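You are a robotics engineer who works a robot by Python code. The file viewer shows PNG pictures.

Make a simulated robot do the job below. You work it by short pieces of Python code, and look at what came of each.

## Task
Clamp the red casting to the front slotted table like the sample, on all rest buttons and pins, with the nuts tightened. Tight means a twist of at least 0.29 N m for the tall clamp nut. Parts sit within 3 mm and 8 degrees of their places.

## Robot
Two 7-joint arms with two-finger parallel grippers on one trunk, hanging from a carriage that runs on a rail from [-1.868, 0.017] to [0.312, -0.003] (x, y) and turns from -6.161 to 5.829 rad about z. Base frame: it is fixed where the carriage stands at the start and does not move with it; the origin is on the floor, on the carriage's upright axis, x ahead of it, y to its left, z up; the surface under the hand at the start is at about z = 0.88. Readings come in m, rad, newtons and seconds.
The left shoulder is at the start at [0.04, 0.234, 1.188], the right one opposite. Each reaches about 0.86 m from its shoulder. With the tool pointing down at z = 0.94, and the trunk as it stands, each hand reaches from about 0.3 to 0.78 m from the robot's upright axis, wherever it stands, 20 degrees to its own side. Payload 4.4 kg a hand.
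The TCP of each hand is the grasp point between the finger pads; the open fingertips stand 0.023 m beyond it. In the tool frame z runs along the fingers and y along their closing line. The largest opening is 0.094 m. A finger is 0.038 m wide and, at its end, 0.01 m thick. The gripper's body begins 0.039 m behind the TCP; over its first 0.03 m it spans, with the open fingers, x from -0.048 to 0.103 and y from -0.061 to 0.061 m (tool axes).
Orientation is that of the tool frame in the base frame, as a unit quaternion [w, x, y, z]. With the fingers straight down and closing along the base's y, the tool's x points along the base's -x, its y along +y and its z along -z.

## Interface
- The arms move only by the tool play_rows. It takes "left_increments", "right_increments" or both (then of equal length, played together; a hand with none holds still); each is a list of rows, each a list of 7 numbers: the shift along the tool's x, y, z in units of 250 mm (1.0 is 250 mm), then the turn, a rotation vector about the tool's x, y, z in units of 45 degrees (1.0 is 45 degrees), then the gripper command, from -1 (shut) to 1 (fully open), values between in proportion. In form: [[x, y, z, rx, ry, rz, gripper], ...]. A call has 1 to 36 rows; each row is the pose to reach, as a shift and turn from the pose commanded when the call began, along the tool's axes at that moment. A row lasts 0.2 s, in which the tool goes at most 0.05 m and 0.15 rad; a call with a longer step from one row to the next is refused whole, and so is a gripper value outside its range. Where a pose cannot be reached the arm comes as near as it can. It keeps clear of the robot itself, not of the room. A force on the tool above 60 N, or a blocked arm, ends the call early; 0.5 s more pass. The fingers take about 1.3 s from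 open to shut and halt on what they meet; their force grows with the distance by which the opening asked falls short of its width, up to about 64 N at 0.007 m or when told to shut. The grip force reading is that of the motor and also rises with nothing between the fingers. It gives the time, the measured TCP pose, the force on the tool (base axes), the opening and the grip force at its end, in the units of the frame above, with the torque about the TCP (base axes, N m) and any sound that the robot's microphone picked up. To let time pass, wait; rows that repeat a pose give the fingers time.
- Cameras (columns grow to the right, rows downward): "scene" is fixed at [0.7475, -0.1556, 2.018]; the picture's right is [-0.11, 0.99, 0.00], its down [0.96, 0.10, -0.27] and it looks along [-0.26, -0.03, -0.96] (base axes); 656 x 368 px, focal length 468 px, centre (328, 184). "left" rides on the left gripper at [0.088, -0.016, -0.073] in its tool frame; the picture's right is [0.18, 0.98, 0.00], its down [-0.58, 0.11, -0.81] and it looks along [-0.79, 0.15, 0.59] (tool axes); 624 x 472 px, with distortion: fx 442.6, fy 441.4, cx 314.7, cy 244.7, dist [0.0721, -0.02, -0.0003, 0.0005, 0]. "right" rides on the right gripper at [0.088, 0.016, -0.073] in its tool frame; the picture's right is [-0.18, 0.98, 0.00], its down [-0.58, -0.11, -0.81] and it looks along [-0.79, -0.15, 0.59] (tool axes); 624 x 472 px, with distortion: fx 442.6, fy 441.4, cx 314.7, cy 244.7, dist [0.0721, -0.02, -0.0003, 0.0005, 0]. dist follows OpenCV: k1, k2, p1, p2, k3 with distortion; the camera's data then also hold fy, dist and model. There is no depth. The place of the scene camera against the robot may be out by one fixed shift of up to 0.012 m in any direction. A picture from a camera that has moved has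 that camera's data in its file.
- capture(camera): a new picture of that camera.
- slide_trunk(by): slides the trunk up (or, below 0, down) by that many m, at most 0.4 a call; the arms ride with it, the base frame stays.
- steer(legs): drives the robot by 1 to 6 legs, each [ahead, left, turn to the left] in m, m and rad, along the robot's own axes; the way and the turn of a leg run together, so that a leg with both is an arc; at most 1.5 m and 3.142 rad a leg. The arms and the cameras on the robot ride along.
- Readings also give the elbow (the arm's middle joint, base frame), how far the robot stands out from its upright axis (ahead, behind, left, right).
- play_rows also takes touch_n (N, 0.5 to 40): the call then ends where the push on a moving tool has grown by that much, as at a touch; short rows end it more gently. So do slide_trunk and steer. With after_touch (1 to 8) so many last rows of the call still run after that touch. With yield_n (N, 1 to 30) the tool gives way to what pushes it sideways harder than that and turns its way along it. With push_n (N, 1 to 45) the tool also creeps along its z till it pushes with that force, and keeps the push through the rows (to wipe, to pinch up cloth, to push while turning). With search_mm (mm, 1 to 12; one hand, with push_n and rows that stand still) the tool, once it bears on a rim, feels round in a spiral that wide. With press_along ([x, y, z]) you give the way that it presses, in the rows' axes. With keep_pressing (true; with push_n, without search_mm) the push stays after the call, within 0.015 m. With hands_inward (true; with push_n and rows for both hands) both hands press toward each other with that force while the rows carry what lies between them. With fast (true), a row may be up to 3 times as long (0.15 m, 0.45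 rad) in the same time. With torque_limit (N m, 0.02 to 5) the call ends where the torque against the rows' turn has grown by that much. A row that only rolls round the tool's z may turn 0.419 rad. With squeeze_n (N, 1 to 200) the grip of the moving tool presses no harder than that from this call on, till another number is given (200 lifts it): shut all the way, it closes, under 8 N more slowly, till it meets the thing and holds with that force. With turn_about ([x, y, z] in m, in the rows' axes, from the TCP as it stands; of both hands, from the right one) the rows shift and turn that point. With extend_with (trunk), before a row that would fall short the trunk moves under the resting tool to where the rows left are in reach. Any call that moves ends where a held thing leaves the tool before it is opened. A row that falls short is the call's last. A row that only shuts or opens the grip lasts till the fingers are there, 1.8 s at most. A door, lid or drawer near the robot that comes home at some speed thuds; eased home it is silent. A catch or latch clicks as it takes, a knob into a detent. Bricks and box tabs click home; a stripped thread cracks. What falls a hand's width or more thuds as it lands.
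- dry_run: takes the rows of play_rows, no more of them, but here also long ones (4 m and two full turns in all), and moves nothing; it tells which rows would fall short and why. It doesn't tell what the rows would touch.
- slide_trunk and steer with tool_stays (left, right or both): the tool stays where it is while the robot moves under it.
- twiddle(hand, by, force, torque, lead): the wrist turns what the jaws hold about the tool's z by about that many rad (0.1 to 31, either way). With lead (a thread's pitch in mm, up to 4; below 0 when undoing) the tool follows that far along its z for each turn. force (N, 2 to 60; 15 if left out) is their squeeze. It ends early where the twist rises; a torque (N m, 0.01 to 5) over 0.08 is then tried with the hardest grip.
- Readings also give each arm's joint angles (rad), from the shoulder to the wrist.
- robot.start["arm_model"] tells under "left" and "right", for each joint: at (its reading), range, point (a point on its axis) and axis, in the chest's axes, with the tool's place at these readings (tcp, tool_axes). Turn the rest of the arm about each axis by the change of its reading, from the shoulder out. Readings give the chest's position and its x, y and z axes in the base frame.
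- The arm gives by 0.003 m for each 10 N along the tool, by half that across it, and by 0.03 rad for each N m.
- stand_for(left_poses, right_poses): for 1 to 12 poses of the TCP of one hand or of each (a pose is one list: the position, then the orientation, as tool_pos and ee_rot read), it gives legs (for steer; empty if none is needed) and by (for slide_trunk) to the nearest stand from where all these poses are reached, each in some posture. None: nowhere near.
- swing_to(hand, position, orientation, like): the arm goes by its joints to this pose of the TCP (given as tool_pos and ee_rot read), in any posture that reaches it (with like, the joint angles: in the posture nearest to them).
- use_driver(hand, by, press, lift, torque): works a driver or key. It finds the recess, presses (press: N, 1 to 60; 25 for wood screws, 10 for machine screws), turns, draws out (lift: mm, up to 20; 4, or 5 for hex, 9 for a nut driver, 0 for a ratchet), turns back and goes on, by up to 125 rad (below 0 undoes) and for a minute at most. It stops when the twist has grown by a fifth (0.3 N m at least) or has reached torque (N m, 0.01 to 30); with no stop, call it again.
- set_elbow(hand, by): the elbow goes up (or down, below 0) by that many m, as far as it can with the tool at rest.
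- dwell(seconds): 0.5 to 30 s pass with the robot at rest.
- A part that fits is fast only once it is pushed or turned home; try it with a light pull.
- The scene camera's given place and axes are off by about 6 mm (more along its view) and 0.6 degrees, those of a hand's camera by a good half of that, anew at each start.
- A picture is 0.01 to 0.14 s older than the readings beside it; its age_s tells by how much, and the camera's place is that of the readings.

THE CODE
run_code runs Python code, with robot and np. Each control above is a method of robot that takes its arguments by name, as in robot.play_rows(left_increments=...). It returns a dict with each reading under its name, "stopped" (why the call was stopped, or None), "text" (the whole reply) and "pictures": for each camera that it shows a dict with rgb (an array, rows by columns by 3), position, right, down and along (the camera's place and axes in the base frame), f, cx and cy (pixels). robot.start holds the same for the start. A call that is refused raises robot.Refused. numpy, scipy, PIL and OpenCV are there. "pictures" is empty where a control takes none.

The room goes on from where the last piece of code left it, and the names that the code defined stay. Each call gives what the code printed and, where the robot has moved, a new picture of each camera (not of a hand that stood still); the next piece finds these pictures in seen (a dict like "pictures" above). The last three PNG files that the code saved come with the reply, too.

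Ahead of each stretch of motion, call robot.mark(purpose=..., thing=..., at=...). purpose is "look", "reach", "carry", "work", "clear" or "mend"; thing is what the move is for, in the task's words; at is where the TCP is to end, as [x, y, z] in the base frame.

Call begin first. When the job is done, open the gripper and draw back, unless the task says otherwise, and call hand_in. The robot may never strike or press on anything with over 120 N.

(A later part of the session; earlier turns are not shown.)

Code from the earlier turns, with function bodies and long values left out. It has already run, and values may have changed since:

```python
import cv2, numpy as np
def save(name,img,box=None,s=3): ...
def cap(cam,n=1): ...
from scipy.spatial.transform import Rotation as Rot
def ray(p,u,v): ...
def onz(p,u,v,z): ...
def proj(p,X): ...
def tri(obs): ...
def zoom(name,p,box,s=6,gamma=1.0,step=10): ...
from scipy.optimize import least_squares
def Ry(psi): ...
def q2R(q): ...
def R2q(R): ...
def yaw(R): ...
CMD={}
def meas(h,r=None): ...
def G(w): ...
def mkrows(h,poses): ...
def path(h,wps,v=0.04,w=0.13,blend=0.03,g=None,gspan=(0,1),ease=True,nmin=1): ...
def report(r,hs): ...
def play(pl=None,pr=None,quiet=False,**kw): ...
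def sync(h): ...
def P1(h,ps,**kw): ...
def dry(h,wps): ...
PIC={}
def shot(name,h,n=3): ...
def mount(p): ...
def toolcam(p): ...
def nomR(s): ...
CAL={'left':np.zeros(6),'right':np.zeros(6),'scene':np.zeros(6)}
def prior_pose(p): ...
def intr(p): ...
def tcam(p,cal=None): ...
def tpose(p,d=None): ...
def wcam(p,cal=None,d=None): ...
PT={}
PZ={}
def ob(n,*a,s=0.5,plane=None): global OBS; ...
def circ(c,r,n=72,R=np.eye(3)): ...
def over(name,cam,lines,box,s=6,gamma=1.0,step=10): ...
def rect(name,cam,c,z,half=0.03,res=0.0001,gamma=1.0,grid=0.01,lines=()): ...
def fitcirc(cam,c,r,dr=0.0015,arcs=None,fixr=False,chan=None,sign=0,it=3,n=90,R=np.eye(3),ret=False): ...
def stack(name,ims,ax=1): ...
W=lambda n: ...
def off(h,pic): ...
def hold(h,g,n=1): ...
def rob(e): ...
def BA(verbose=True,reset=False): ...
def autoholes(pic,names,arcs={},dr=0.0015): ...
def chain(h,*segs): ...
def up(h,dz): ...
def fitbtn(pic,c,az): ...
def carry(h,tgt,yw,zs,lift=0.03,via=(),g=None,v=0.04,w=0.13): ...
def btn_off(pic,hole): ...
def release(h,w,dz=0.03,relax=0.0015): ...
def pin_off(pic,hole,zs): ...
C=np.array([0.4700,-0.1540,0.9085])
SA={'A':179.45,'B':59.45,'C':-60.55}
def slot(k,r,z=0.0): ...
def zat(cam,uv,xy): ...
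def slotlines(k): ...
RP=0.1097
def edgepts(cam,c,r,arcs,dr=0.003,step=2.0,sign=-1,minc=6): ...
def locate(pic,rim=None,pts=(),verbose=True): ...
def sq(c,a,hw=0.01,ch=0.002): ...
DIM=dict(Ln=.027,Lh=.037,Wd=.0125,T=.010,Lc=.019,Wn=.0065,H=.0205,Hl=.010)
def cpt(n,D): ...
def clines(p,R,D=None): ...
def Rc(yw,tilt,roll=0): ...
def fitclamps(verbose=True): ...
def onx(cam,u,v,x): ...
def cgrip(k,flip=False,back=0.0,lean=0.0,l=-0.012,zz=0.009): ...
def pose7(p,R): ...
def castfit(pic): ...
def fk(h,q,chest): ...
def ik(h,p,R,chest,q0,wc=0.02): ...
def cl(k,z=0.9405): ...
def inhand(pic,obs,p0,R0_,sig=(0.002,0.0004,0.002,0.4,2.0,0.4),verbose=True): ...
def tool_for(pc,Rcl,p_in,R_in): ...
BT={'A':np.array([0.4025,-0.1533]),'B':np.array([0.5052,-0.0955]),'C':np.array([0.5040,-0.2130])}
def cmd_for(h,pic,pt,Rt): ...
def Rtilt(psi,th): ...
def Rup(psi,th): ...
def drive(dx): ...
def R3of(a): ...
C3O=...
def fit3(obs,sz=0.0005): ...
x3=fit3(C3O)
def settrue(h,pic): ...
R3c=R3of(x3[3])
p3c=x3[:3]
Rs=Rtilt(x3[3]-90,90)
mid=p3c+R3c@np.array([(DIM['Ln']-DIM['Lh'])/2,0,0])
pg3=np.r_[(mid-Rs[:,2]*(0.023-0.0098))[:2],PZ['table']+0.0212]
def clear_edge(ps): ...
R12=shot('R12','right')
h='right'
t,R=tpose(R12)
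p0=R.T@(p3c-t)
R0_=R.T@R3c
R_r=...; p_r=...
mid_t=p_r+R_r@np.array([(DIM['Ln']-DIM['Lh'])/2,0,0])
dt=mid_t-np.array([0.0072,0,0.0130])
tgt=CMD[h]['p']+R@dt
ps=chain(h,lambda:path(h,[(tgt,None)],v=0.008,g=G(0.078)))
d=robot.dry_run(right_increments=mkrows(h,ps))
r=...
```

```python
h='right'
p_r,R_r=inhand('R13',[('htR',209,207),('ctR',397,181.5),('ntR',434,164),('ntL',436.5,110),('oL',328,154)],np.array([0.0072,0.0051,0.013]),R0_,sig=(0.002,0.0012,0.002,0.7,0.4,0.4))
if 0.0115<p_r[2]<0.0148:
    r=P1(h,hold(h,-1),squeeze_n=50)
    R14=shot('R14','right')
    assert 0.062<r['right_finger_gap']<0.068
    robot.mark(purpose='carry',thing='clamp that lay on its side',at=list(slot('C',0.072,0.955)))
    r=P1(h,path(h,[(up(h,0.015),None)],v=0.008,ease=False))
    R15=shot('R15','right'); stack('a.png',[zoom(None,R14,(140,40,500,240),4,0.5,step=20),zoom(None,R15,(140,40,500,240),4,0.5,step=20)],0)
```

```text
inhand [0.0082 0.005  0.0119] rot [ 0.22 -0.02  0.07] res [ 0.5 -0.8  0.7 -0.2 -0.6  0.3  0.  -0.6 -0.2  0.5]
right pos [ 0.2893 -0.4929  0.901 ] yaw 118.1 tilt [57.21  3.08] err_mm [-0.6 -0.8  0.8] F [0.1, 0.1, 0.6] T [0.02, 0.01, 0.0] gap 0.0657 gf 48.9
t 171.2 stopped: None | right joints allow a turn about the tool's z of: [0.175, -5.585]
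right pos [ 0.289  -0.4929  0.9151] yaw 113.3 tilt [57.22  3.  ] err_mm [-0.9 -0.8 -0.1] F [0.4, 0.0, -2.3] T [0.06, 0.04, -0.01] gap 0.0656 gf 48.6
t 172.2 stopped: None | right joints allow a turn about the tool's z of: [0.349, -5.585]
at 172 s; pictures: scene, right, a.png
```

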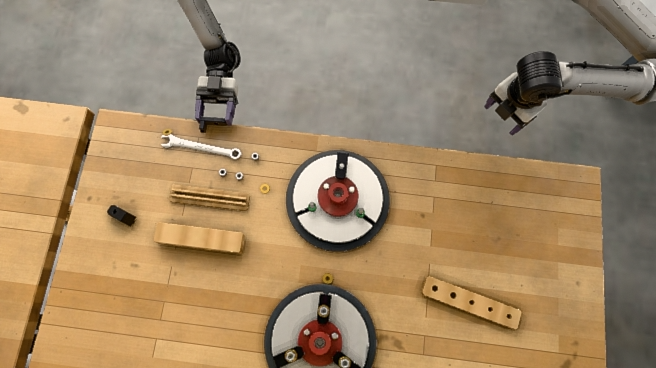

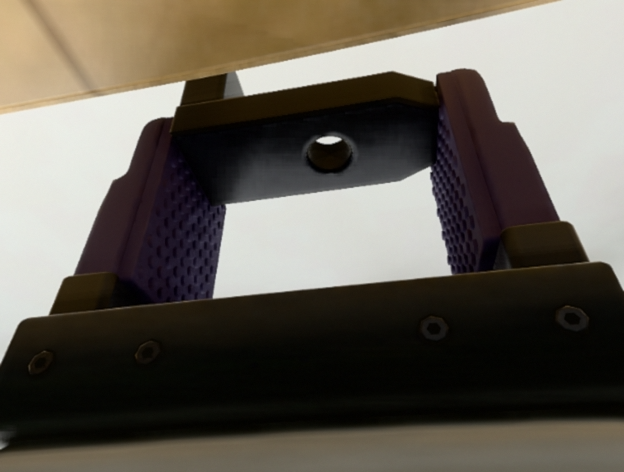

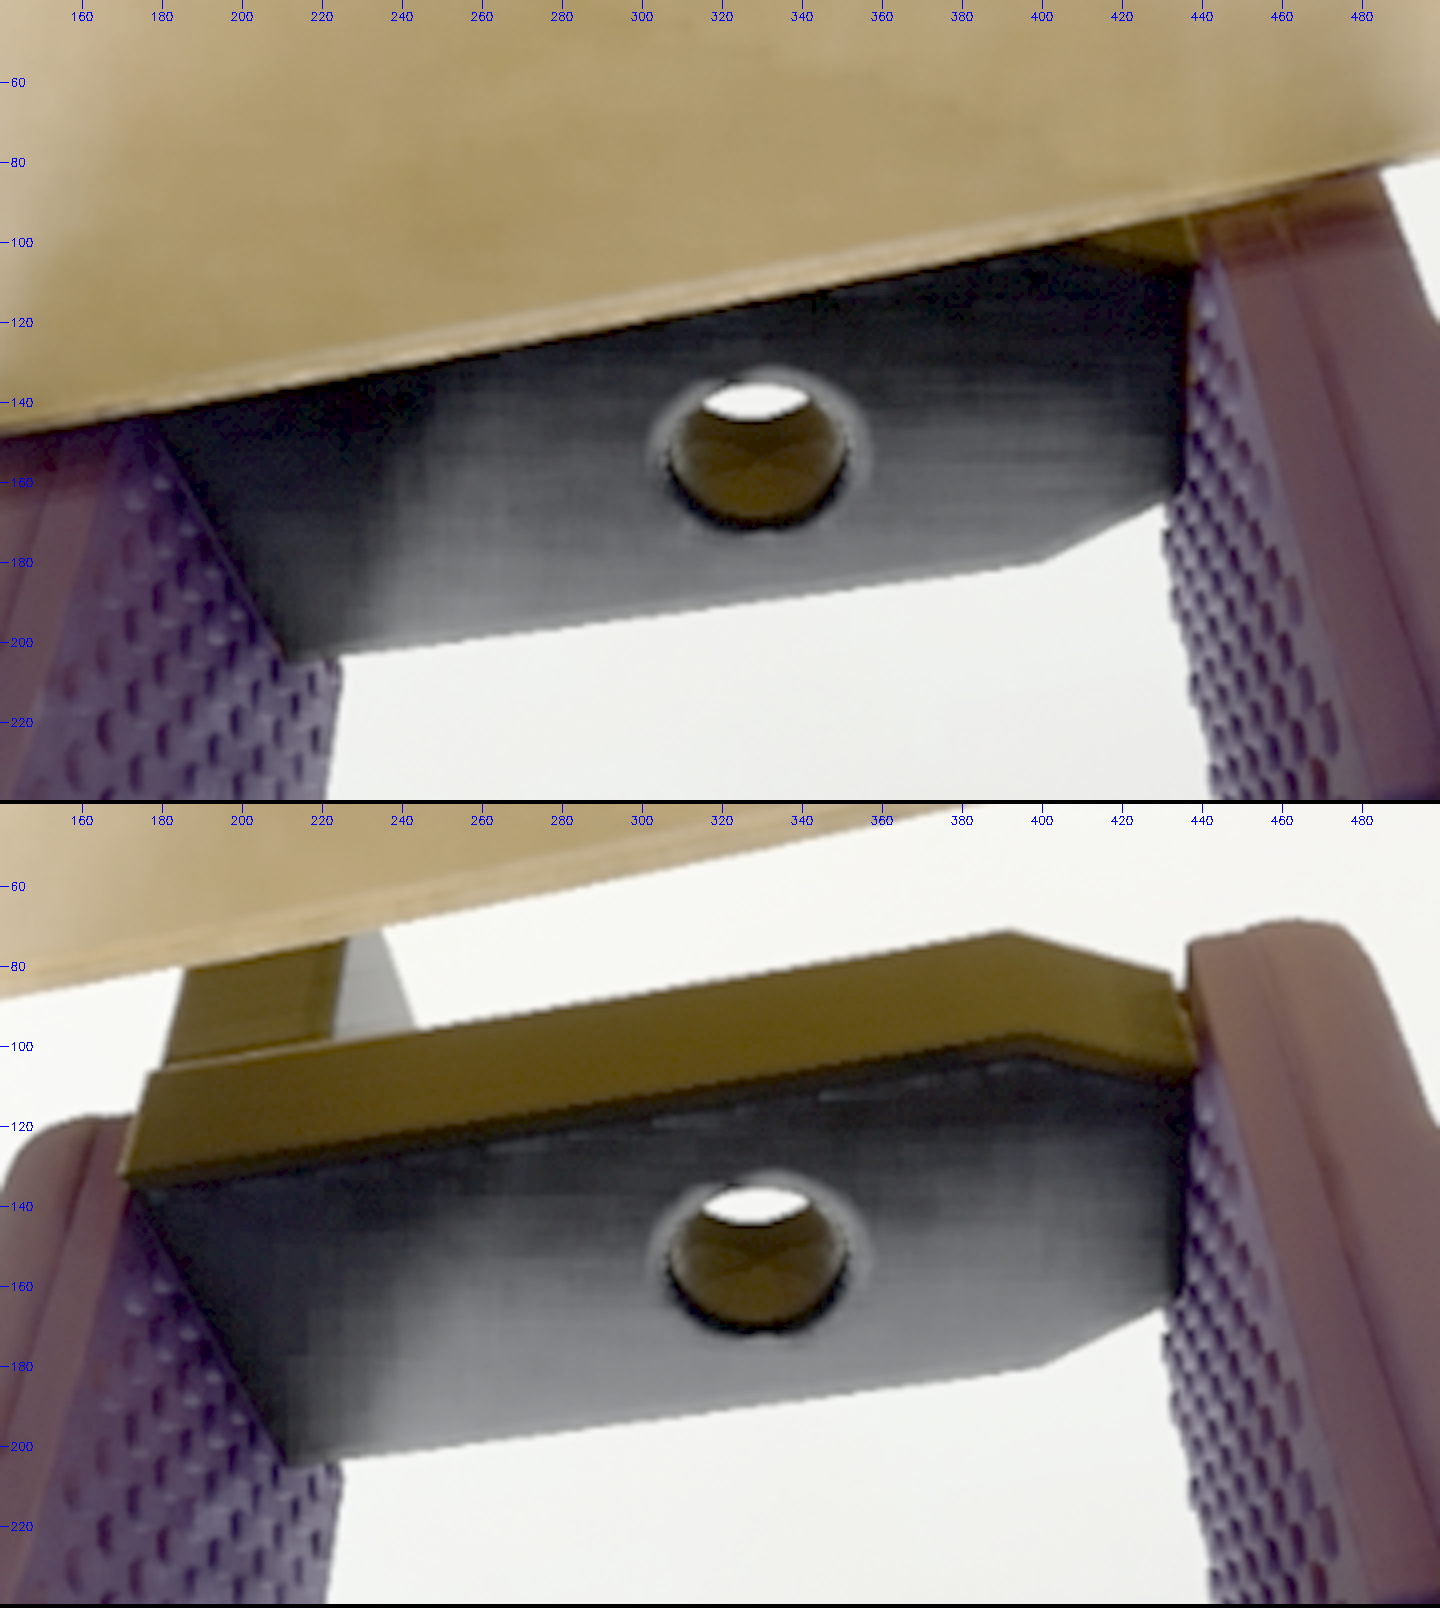

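```python
h='right'
O15=[('htR',211.5,205),('ctR',400,179.5),('ntL',438.5,105),('ctL',396,99.5),('htL',169.5,133),('cbL',393.5,71),('oL',329.3,152.3)]
p_in,R_in=inhand('R15',O15,np.array([0.0082,0.0052,0.0125]),np.round(R0_),sig=(0.002,0.0006,0.002,0.7,1.5,0.4))
Rcl=Rc(SA['C']+180,0)
pt,Rt=tool_for(np.r_[BT['C'],0.985],Rcl,p_in,R_in); print(pt,yaw(Rt),Rt[:2,2])
c=CMD[h]['p']
ps=path(h,[(c+[0.002,0,0.03],Rtilt(3,80)),(np.array([0.325,-0.475,1.0]),Rtilt(5,40)),(np.array([0.42,-0.36,1.015]),Rtilt(15,5)),(np.r_[pt[:2]+[-0.005,-0.008],1.015],Rt),(pt,Rt)],v=0.035,w=0.11,blend=0.04)
print(len(ps),clear_edge(ps))
d=robot.dry_run(right_increments=mkrows(h,ps+[(pt-[0,0,0.046],Rt,-1)])); print(d['text'])
if 'every row' in d['text'] and clear_edge(ps)>0.01:
    r=P1(h,ps); print(r['right_joint angles'])
    R16=shot('R16','right')
    for a in range(-180,180,15): print(a,np.round(proj(W('R16'),C+RP*np.array([np.cos(np.radians(a)),np.sin(np.radians(a)),0]))),end='; ')
    over('a.png',W('R16'),[circ(C,RP,200)[110:200],circ(np.r_[BT['C'],0.9575],0.0039),slotlines('C')[0]],(0,0,624,290),2.5,0.7,step=20)
```

```text
inhand [0.0086 0.0054 0.012 ] rot [ 0.08  0.28 -0.  ] res [-0.  -0.4 -0.1  0.1 -0.2  1.3  0.6 -1.4  0.7 -0.2 -1.  -1.4 -0.1  0.8]
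[ 0.5141 -0.2135  0.9971] 29.44962299823545 [0.0036 0.0037]
20 0.024564801147825555
every row is in reach
right pos [ 0.5114 -0.2141  0.9975] yaw 29.4 tilt [0.58 0.03] err_mm [-2.7 -0.6  0.4] F [0.9, -0.3, -2.7] T [0.04, -0.03, 0.02] gap 0.0656 gf 48.7
t 176.6 stopped: None | right joints allow a turn about the tool's z of: [2.793, -3.142]
[1.286, 0.583, -1.192, 1.419, 1.292, -1.738, 0.253]
-180 [ 613. -186.]; -165 [ 538. -203.]; -150 [ 538. -460.]; -135 [ 439. -610.]; -120 [ 304. -520.]; -105 [ 218. -343.]; -90 [ 188. -181.]; -75 [192. -57.]; -60 [215.  32.]; -45 [248.  95.]; -30 [288. 139.]; -15 [332. 168.]; 0 [379. 185.]; 15 [430. 192.]; 30 [485. 190.]; 45 [544. 177.]; 60 [610. 153.]; 75 [682. 115.]; 90 [763.  60.]; 105 [849. -17.]; 120 [ 932. -119.]; 135 [ 986. -236.]; 150 [ 963. -326.]; 165 [ 815. -310.];
at 177 s; pictures: scene, right, a.png
```

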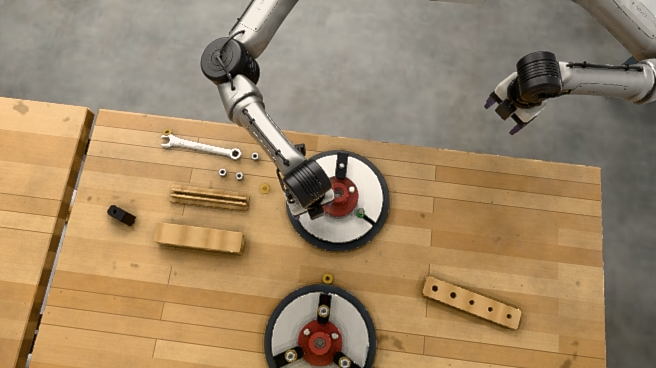

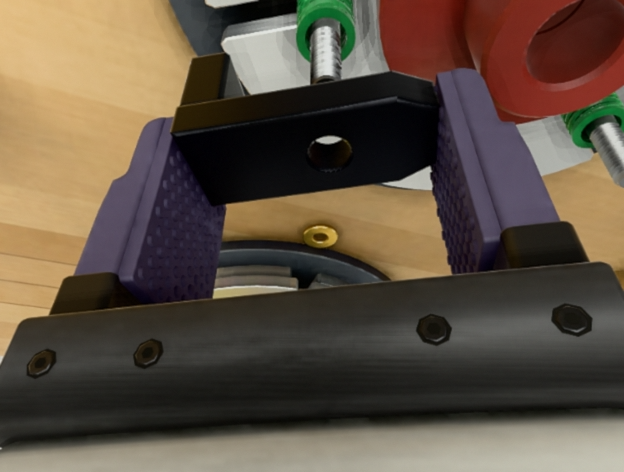

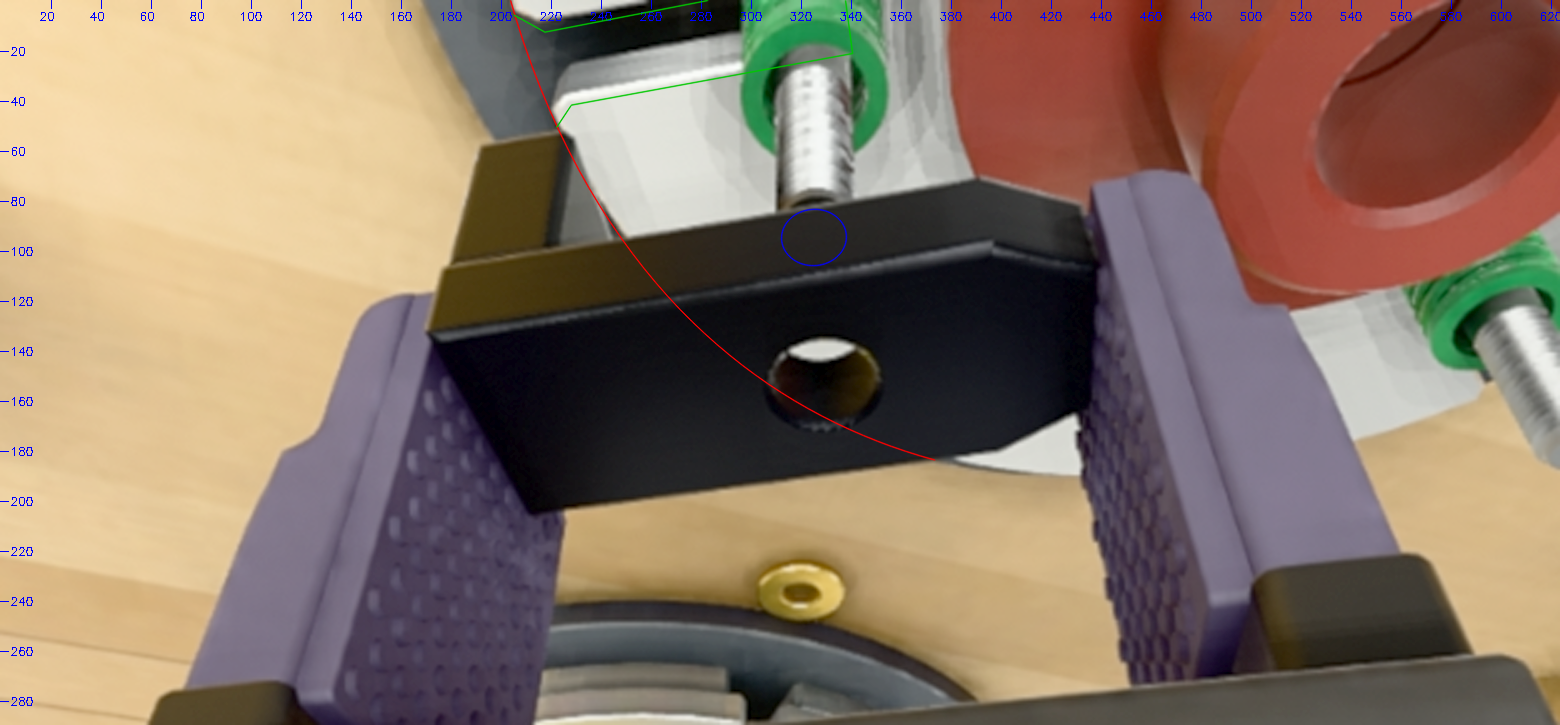

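```python
h='right'
locate('R16',[(-54,-46),(2,14)],[('w2',320,236.7,1.5),(np.r_[BT['C'],0.9575],325.6,92,1.5)])
w=W('R16'); print(fitcirc(w,[C[0],C[1],0.9555],0.0119,dr=0.0015,chan=[1,0,0],sign=1,arcs=[(-110,40)],fixr=True))
T=tcam(R16); p_in=onz(T,329.3,152.3,0.0125); print(p_in)
t,R=tpose(R16); print('hole',t+R@p_in,(R@R_in)[:,2], 'bolt seen',onz(w,325.6,92,0.9575))
w1_=cmd_for(h,'R16',*tool_for(np.r_[BT['C'],0.9755],Rcl,p_in,R_in)); w2_=cmd_for(h,'R16',*tool_for(np.r_[BT['C'],0.938],Rcl,p_in,R_in))
print(w1_[0]-CMD[h]['p'])
ps=chain(h,lambda:path(h,[w1_],v=0.005,w=0.035,ease=False),lambda:path(h,[w2_],v=0.005,ease=False))
r=P1(h,ps,touch_n=6)
R17=shot('R17','right')
zoom('a.png',R17,(140,0,624,285),3.2,0.6,step=20)
t,R=tpose(R17); print('hole top',t+R@p_in,'axis',(R@R_in)[:,2])
```

```text
R16 d [ 0.7 -0.1  1.   0.3 -0.4 -0.2] n 10 rim rms mm 0.26 pts [ 0.2 -0.6  0.3 -0.8] tcp [ 0.5118 -0.2138  0.9989]
(array([ 0.4705, -0.153 ,  0.9555]), 0.0119, np.float64(0.00012454376593784046))
[0.0083 0.0054 0.0125]
hole [ 0.502  -0.2132  0.9863] [-0.0081  0.0035  1.    ] bolt seen [ 0.5044 -0.213   0.9575]
[ 0.0021  0.0002 -0.0109]
right pos [ 0.5143 -0.2153  0.9579] yaw 29.4 tilt [-0.11 -0.03] err_mm [-1.9 -2.   9.2] F [-1.4, 0.1, 0.0] T [-0.02, 0.06, -0.03] gap 0.0656 gf 48.4
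t 179.3 stopped: stopped in row 11 (right hand): the force on the tool changed by as much as was asked; the commanded pose now lies on the row's line, as far along as the tool got | right joints allow a turn about the tool's z of: [2.967, -3.142] / stopped in row 11 (right hand): the force on the tool changed by as much as was asked; the commanded pose now lies on the row's line, as far along as the tool got
hole top [ 0.5043 -0.2142  0.9458] axis [0.0036 0.004  1.    ]
at 179 s; pictures: scene, right, a.png
```

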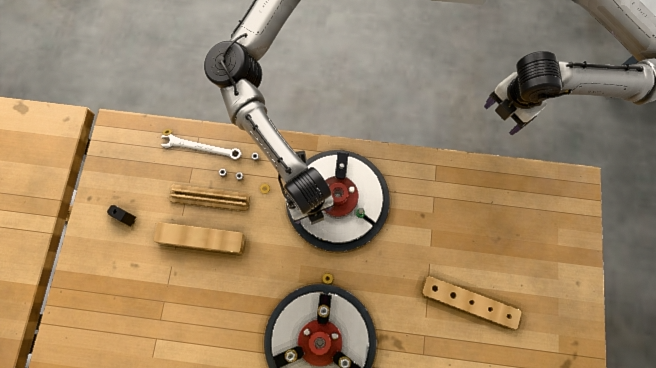

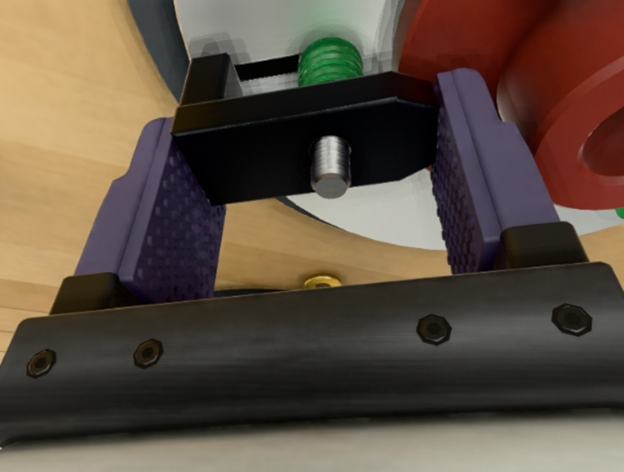

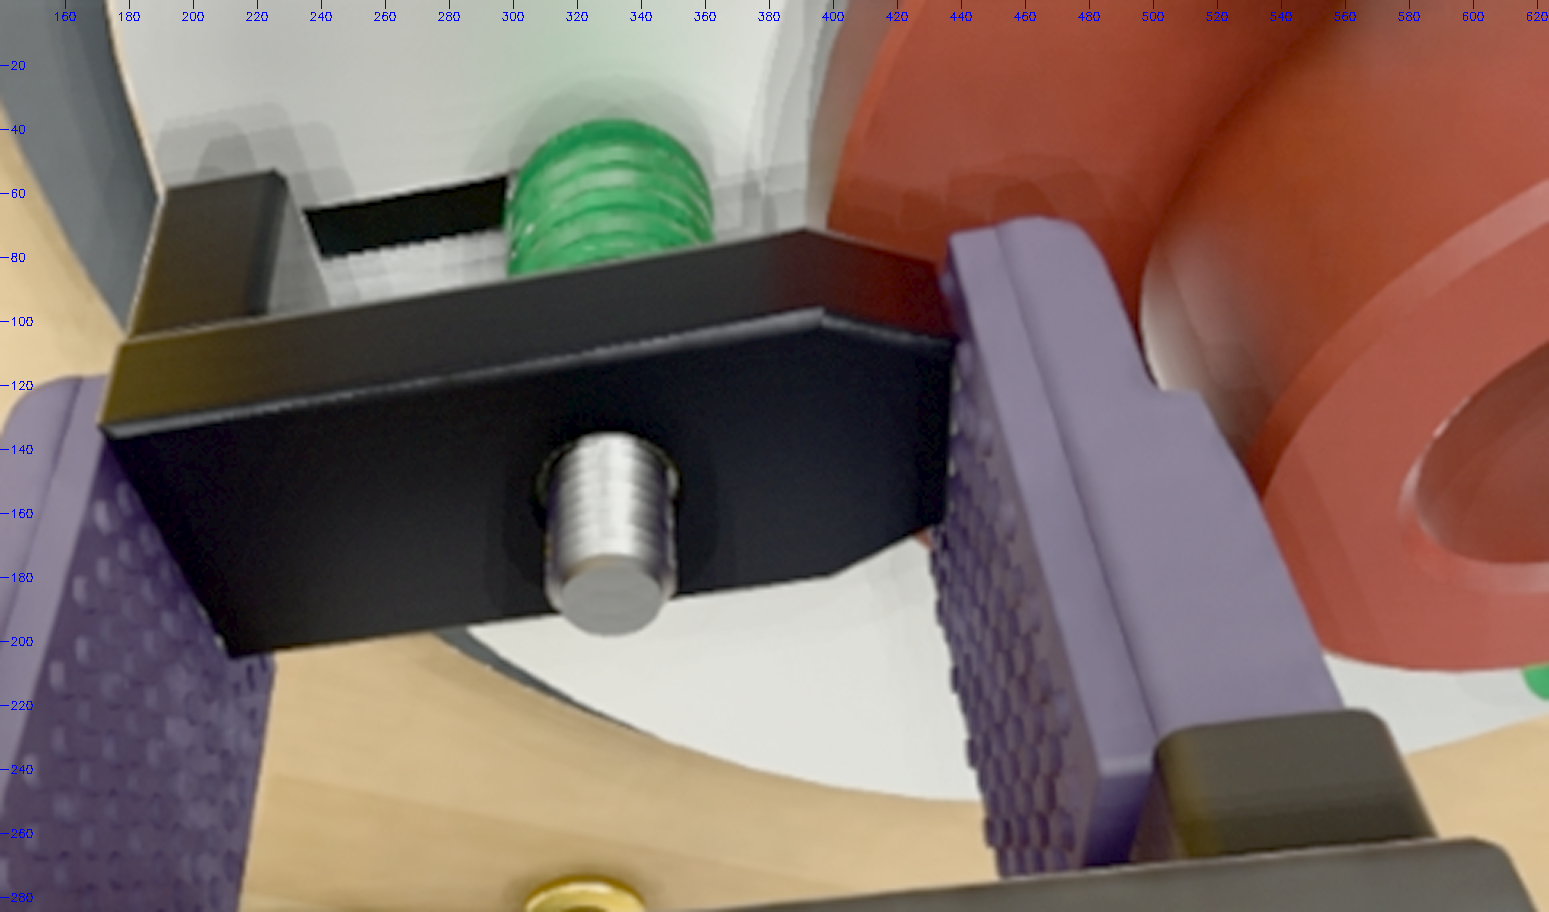

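```python
h='right'
print({a:np.round(proj(W('R17'),C+RP*np.array([np.cos(np.radians(a)),np.sin(np.radians(a)),0]))).tolist() for a in range(-90,40,10)})
locate('R17',[(-78,-70),(-28,8),(20,26)])
w=W('R17'); t,R=tpose(R17)
def inslot(k,X):
    a=np.radians(SA[k]); u=np.array([np.cos(a),np.sin(a),0]); n=np.array([-u[1],u[0],0]); d=X-C; return np.round(np.array([d@u,d@n,d[2]])*1000,1)
print('slot near edge',inslot('C',onz(w,236,65.3,C[2])),inslot('C',onz(w,298,54,C[2])))
pc=t+R@p_in; Rw=R@R_in
print('hole',inslot('C',pc),'heel bottom mid',inslot('C',pc+Rw@np.array([-0.033,0,-0.033])),'yaw',np.degrees(np.arctan2(Rw[1,0],Rw[0,0])))
print('bolt top',inslot('C',onz(w,330.5,186,0.9575)))
print('finger outer',inslot('C',t+R@np.array([0.0083,0.0328+0.0113,0.01])),inslot('C',t+R@np.array([0.0083,0.0328+0.0131,0.0])))
print('spring',inslot('C',fitcirc(w,np.r_[BT['C'],0.9088],0.01,arcs=[(150,260)],fixr=True,chan=[1,0,0],sign=1,dr=0.003)[0]))
over('a.png',w,clines(pc,Rw)+slotlines('C')[:1],(160,20,380,140),7,0.6,step=10)
```

```text
{-90: [165.0, -141.0], -80: [168.0, -42.0], -70: [182.0, 34.0], -60: [204.0, 93.0], -50: [229.0, 138.0], -40: [258.0, 173.0], -30: [289.0, 199.0], -20: [321.0, 219.0], -10: [355.0, 234.0], 0: [391.0, 244.0], 10: [428.0, 249.0], 20: [468.0, 251.0], 30: [509.0, 248.0]}
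R17 d [ 0.1  0.5  0.3  0.2 -0.1 -0.1] n 20 rim rms mm 0.15 pts [] tcp [ 0.5143 -0.2143  0.9586]
slot near edge [96.  -5.6  0. ] [76.5 -5.7  0. ]
hole [68.9  0.6 37.6] heel bottom mid [101.9   0.4   4.7] yaw 119.28160710233944
bolt top [69.   1.4 49. ]
finger outer [30.2  0.8 40.1] [28.4  0.8 50.1]
spring [67.8  0.6  0.3]
at 179 s; pictures: a.png
```

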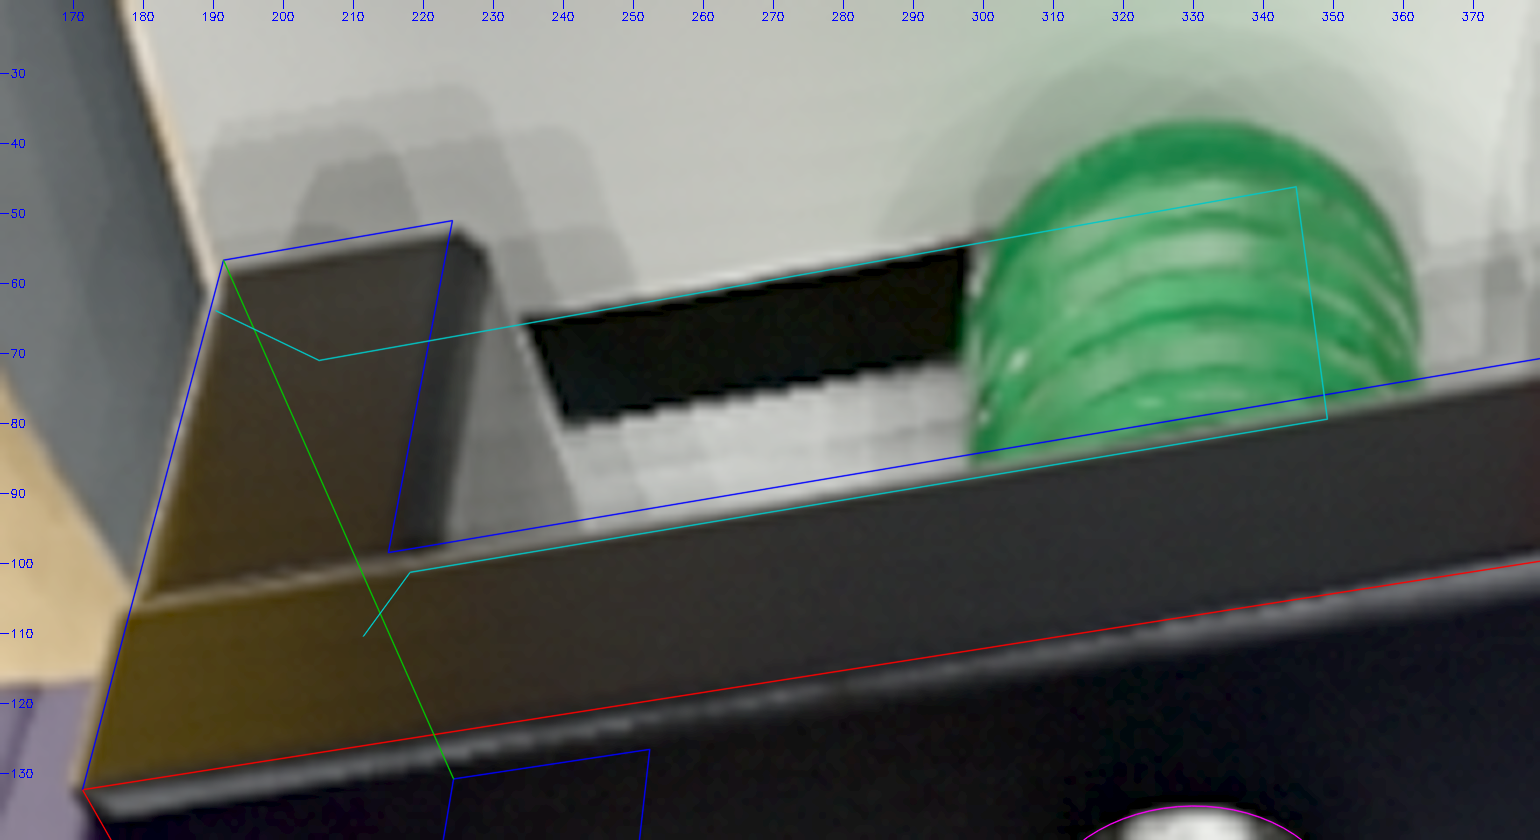

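```python
h='right'
robot.mark(purpose='mend',thing='clamp that lay on its side',at=[0.513,-0.214,0.954])
a=np.radians(SA['C']); u=np.array([np.cos(a),np.sin(a),0]); n=np.array([-u[1],u[0],0])
c=CMD[h]['p']-0.0011*n-0.001*u; Rc_=CMD[h]['R']
ps=[(c+[0,0,z],Rc_,-1) for z in(0.0006,0.0,-0.002,-0.004,-0.0075)]
r=P1(h,ps,touch_n=6)
R18=shot('R18','right')
locate('R18',[(-78,-70),(-28,8),(20,26)])
w=W('R18'); t,R=tpose(R18); pc=t+R@p_in; Rw=R@R_in
print('hole',inslot('C',pc),'heel bottom mid',inslot('C',pc+Rw@np.array([-0.033,0,-0.033])))
print('finger outer',inslot('C',t+R@np.array([0.0083,0.0328+0.0113,0.01])),inslot('C',t+R@np.array([0.0083,0.0328+0.0131,0.0])))
over('a.png',w,clines(pc,Rw)+slotlines('C')[:1],(140,0,624,285),3.2,0.6,step=20)
```

```text
right pos [ 0.5135 -0.2134  0.9575] yaw 29.4 tilt [ 0.03 -0.11] err_mm [0.6 1.6 7.1] F [-2.3, 0.1, -0.8] T [-0.04, 0.03, -0.04] gap 0.0656 gf 48.7
t 180.8 stopped: stopped in row 5 (right hand): the force on the tool changed by as much as was asked; the commanded pose now lies on the row's line, as far along as the tool got | right joints allow a turn about the tool's z of: [2.967, -3.142] / stopped in row 5 (right hand): the force on the tool changed by as much as was asked; the commanded pose now lies on the row's line, as far along as the tool got
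R18 d [ 0.   0.  -0.1 -0.1  0.  -0. ] n 20 rim rms mm 0.13 pts [] tcp [ 0.5131 -0.2138  0.9578]
hole [67.9 -0.2 36.8] heel bottom mid [101.1  -0.4   3.9]
finger outer [29.2 -0.1 39.2] [27.4 -0.1 49.2]
at 181 s; pictures: scene, a.png
```

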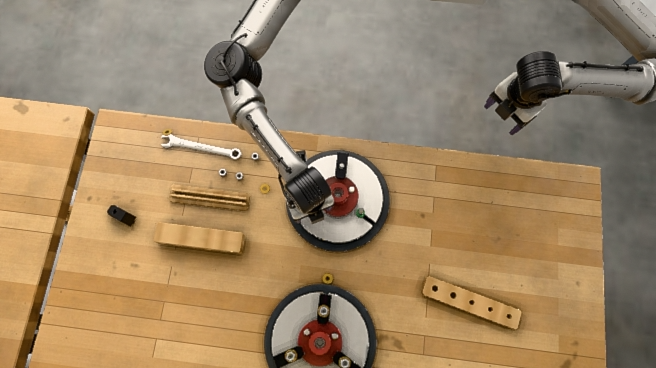

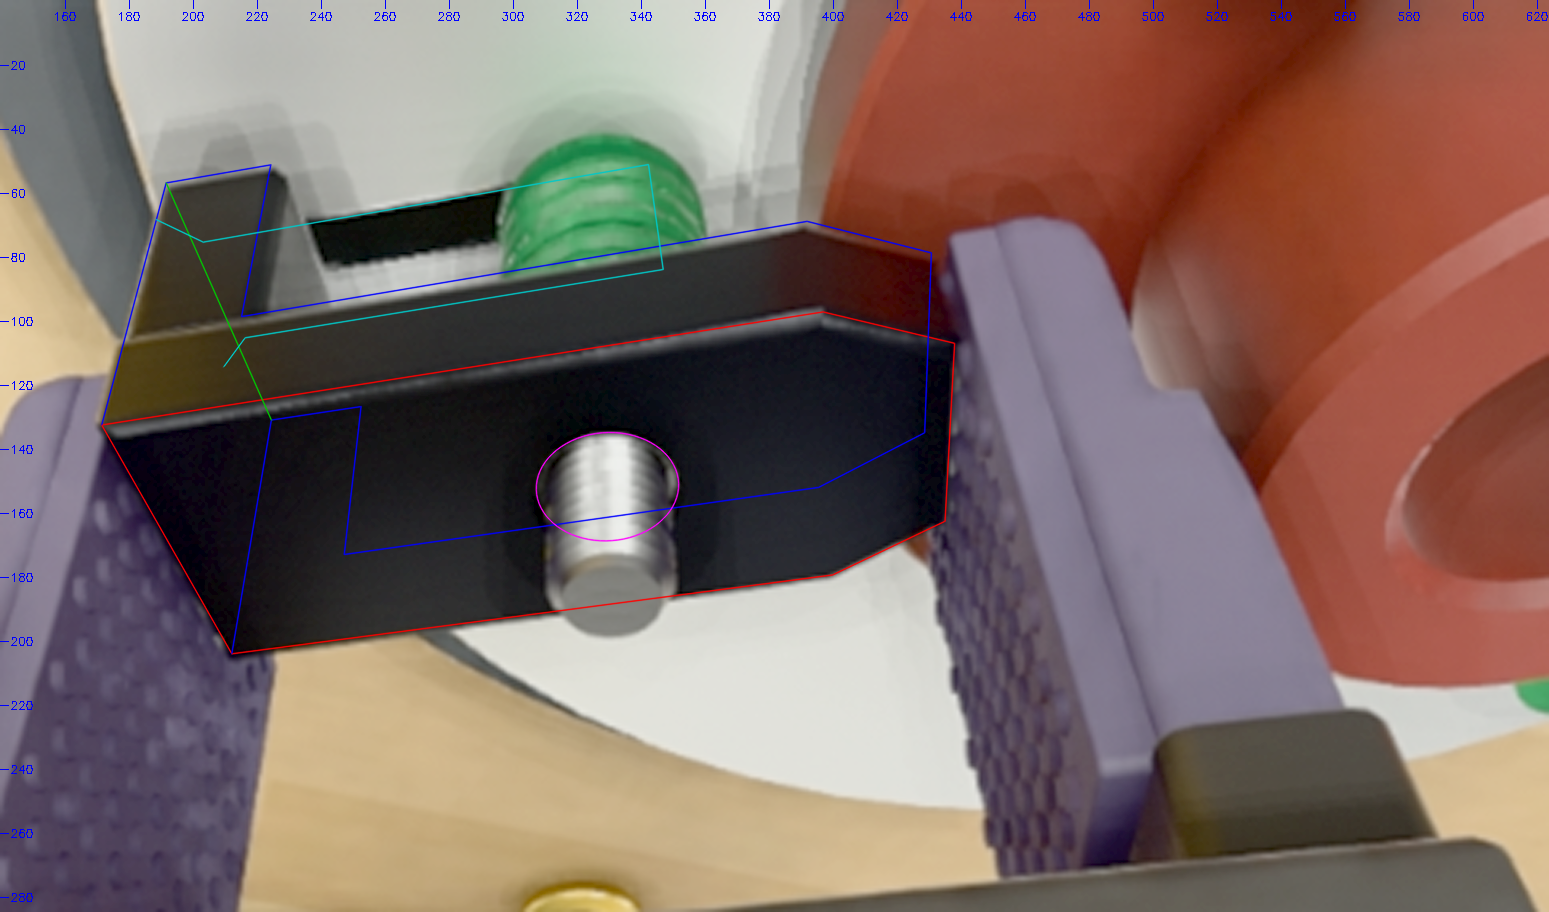

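```python
w=W('R18')
print('bolt top R18',inslot('C',fitcirc(w,onz(w,330.5,187,0.9575),0.0039,dr=0.001,arcs=[(-50,110)],fixr=True,sign=-1)[0]))
locate('R10',[(-160,-85),(70,132)],[('w1',21.5,174,2)])
def fitclampw(pic,obs,k,z0=0.9415):
    w=W(pic); p0=slot(k,0.0678,z0); R0_=Rc(SA[k]+180,0)
    def f(x):
        R=R0_@Rot.from_rotvec(x[3:],degrees=True).as_matrix()
        return np.r_[x/np.array([.001,.001,.004,2,3,3]),np.concatenate([rob((proj(w,p0+x[:3]+R@cpt(n,DIM))-(u,v))/1.0) for n,u,v in obs])]
    s=least_squares(f,np.zeros(6),x_scale=[.001]*3+[1]*3); print(pic,k,inslot(k,p0+s.x[:3]),'rot',np.round(s.x[3:],1),'res',np.round(s.fun[6:],1)); return s.x
fitclampw('R10',[('htR',250,19),('htL',346,-0.5),('ctR',293.5,157.5),('ntR',309.5,172),('ntL',354.5,166),('ctL',364.5,147)],'A')
print('bolt A',inslot('A',onz(W('R10'),321.7,147,0.9575)))
fitclampw('R18',O15,'C')
stack('a.png',[zoom(None,R17,(170,20,300,120),6,1.0),zoom(None,R18,(170,20,300,120),6,1.0)])
```

```text
bolt top R18 [67.9 -0.4 49. ]
R10 d [ 0.6  0.   1.   0.3 -0.1  0.1] n 63 rim rms mm 0.11 pts [0.1 0.2] tcp [ 0.3887 -0.1534  0.9952]
R10 A [68.1 -0.2 35. ] rot [-0.2 -0.   0.3] res [ 0.  -0.2 -0.   0.2  0.3  0.   0.6  0.1 -0.2 -0.2 -0.7  0.1]
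bolt A [67.2 -0.2 49. ]
R18 C [67.9 -0.4 37.4] rot [ 0.4  0.2 -0.1] res [-0.1 -0.3 -0.1  0.5 -0.2  2.3  1.  -1.6  0.9  0.2 -1.4 -1.7 -0.1  0.8]
at 181 s; pictures: a.png
```

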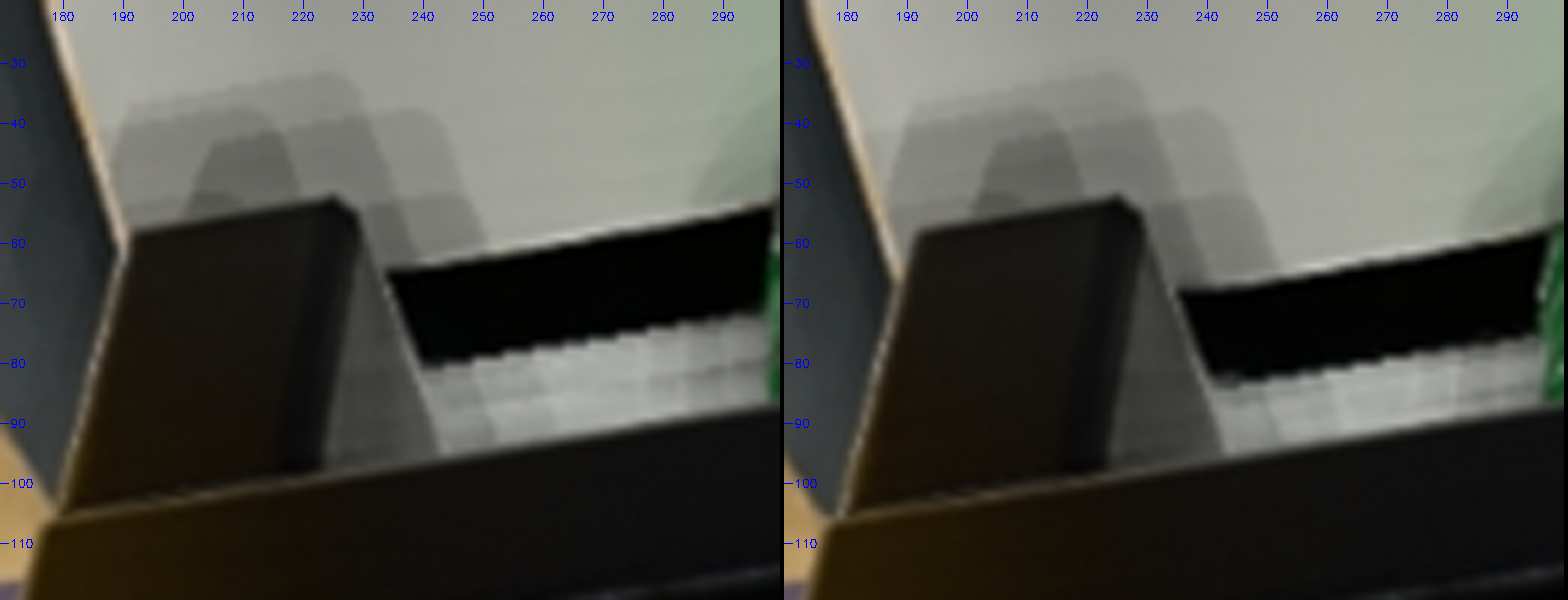

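```python
h='right'
c=CMD[h]['p']-0.0012*n; Rc_=CMD[h]['R']
ps=[(c+[0,0,z],Rc_,-1) for z in(0.0003,-0.0005,-0.0025,-0.0045,-0.0065)]
r=P1(h,ps,touch_n=8)
R19=shot('R19','right')
locate('R19',[(-78,-70),(-28,8),(20,26)])
fitclampw('R19',O15,'C')
zoom('a.png',R19,(140,0,624,285),3.2,0.6,step=20)
```

```text
right pos [ 0.5124 -0.2138  0.9545] yaw 29.4 tilt [0.02 0.36] err_mm [-0.1  0.2  3.5] F [-1.7, 0.2, 5.5] T [0.19, 0.18, 0.0] gap 0.0656 gf 48.4
t 182.2 stopped: None | right joints allow a turn about the tool's z of: [2.967, -3.142]
R19 d [ 0.6 -0.3  0.7  0.  -0.2 -0.1] n 21 rim rms mm 0.13 pts [] tcp [ 0.513  -0.2138  0.9549]
R19 C [67.8 -0.5 34.5] rot [ 0.3 -0.2 -0.1] res [-0.1 -0.3 -0.1  0.5 -0.2  2.3  1.  -1.6  0.8  0.2 -1.4 -1.7 -0.1  0.9]
at 182 s; pictures: scene, a.png
```

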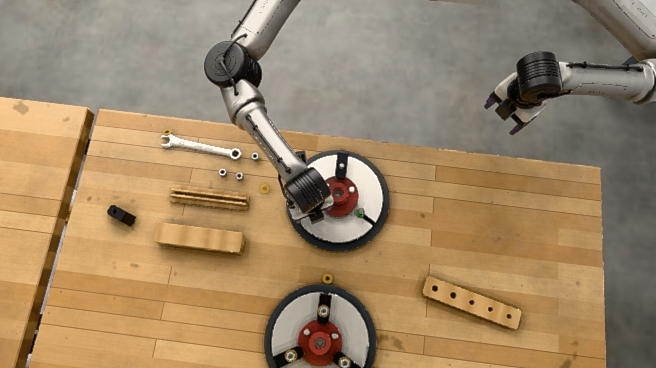

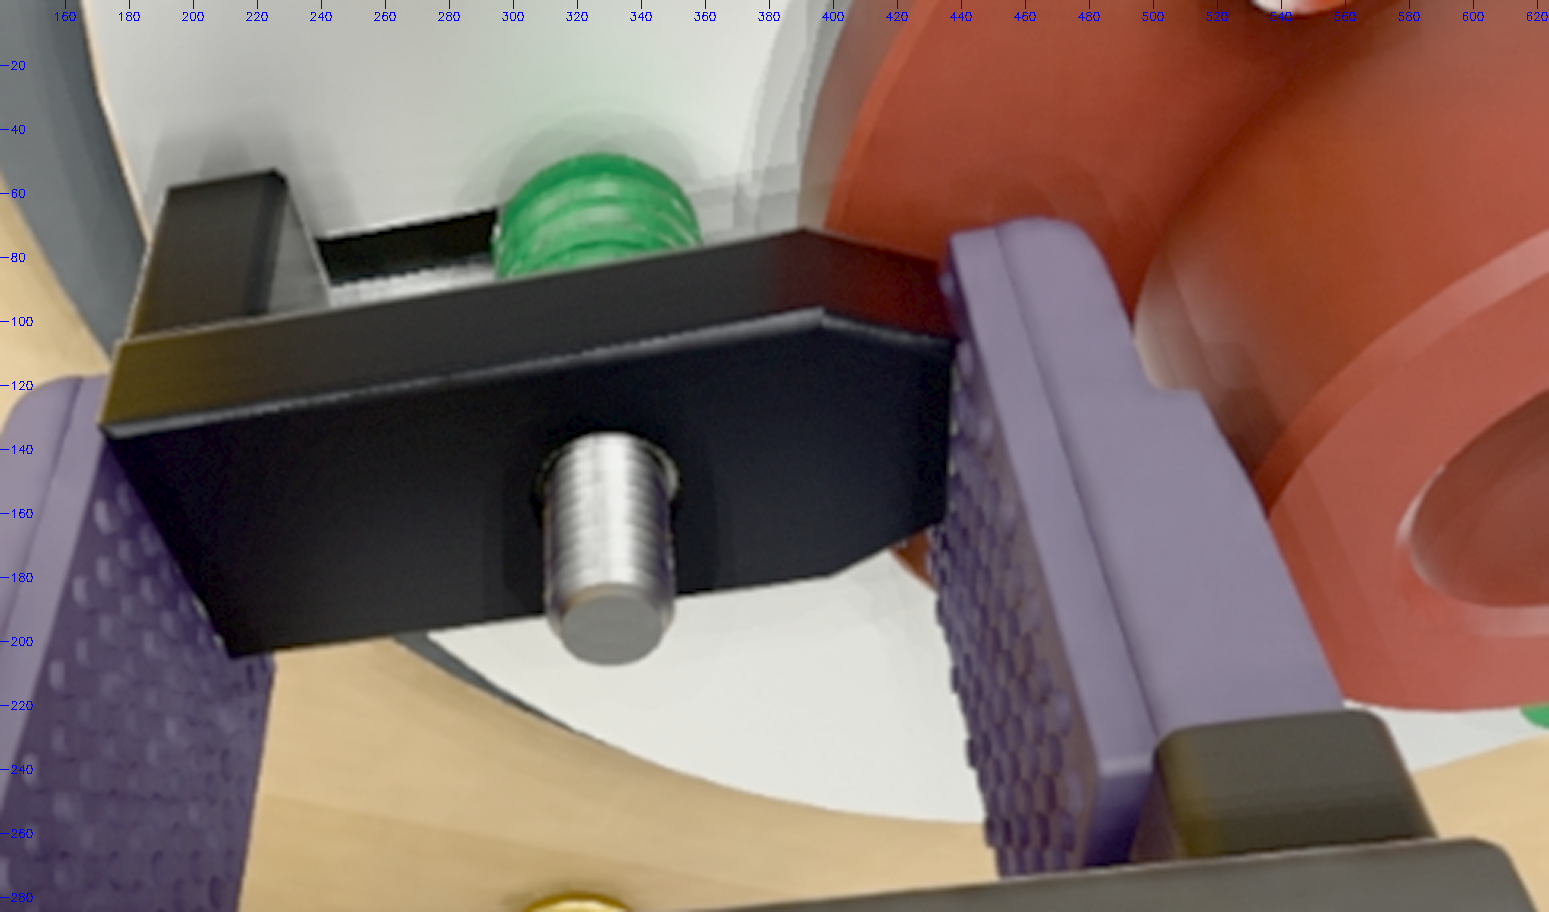

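```python
h='right'
robot.mark(purpose='clear',thing='clamp that lay on its side',at=[0.513,-0.214,1.0])
c=CMD[h]['p']; Rc_=CMD[h]['R']
ps=chain(h,lambda:[(c+[0,0,0.002],Rc_,G(0.0703)),(c+[0,0,0.003]+0.0006*u,Rc_,G(0.0703))],lambda:path(h,[(up(h,0.045),None)],v=0.016,ease=True))
r=P1(h,ps)
R20=shot('R20','right')
zoom('a.png',R20,(140,0,624,285),3.2,0.6,step=20)
```

```text
right pos [ 0.5134 -0.2154  0.9993] yaw 29.4 tilt [0.02 0.36] err_mm [ 0.6 -0.9  0.3] F [0.9, -0.6, 0.0] T [-0.02, -0.01, -0.02] gap 0.0705 gf 0.1
t 183.7 stopped: None | right joints allow a turn about the tool's z of: [2.793, -3.142]
at 184 s; pictures: scene, right, a.png
```

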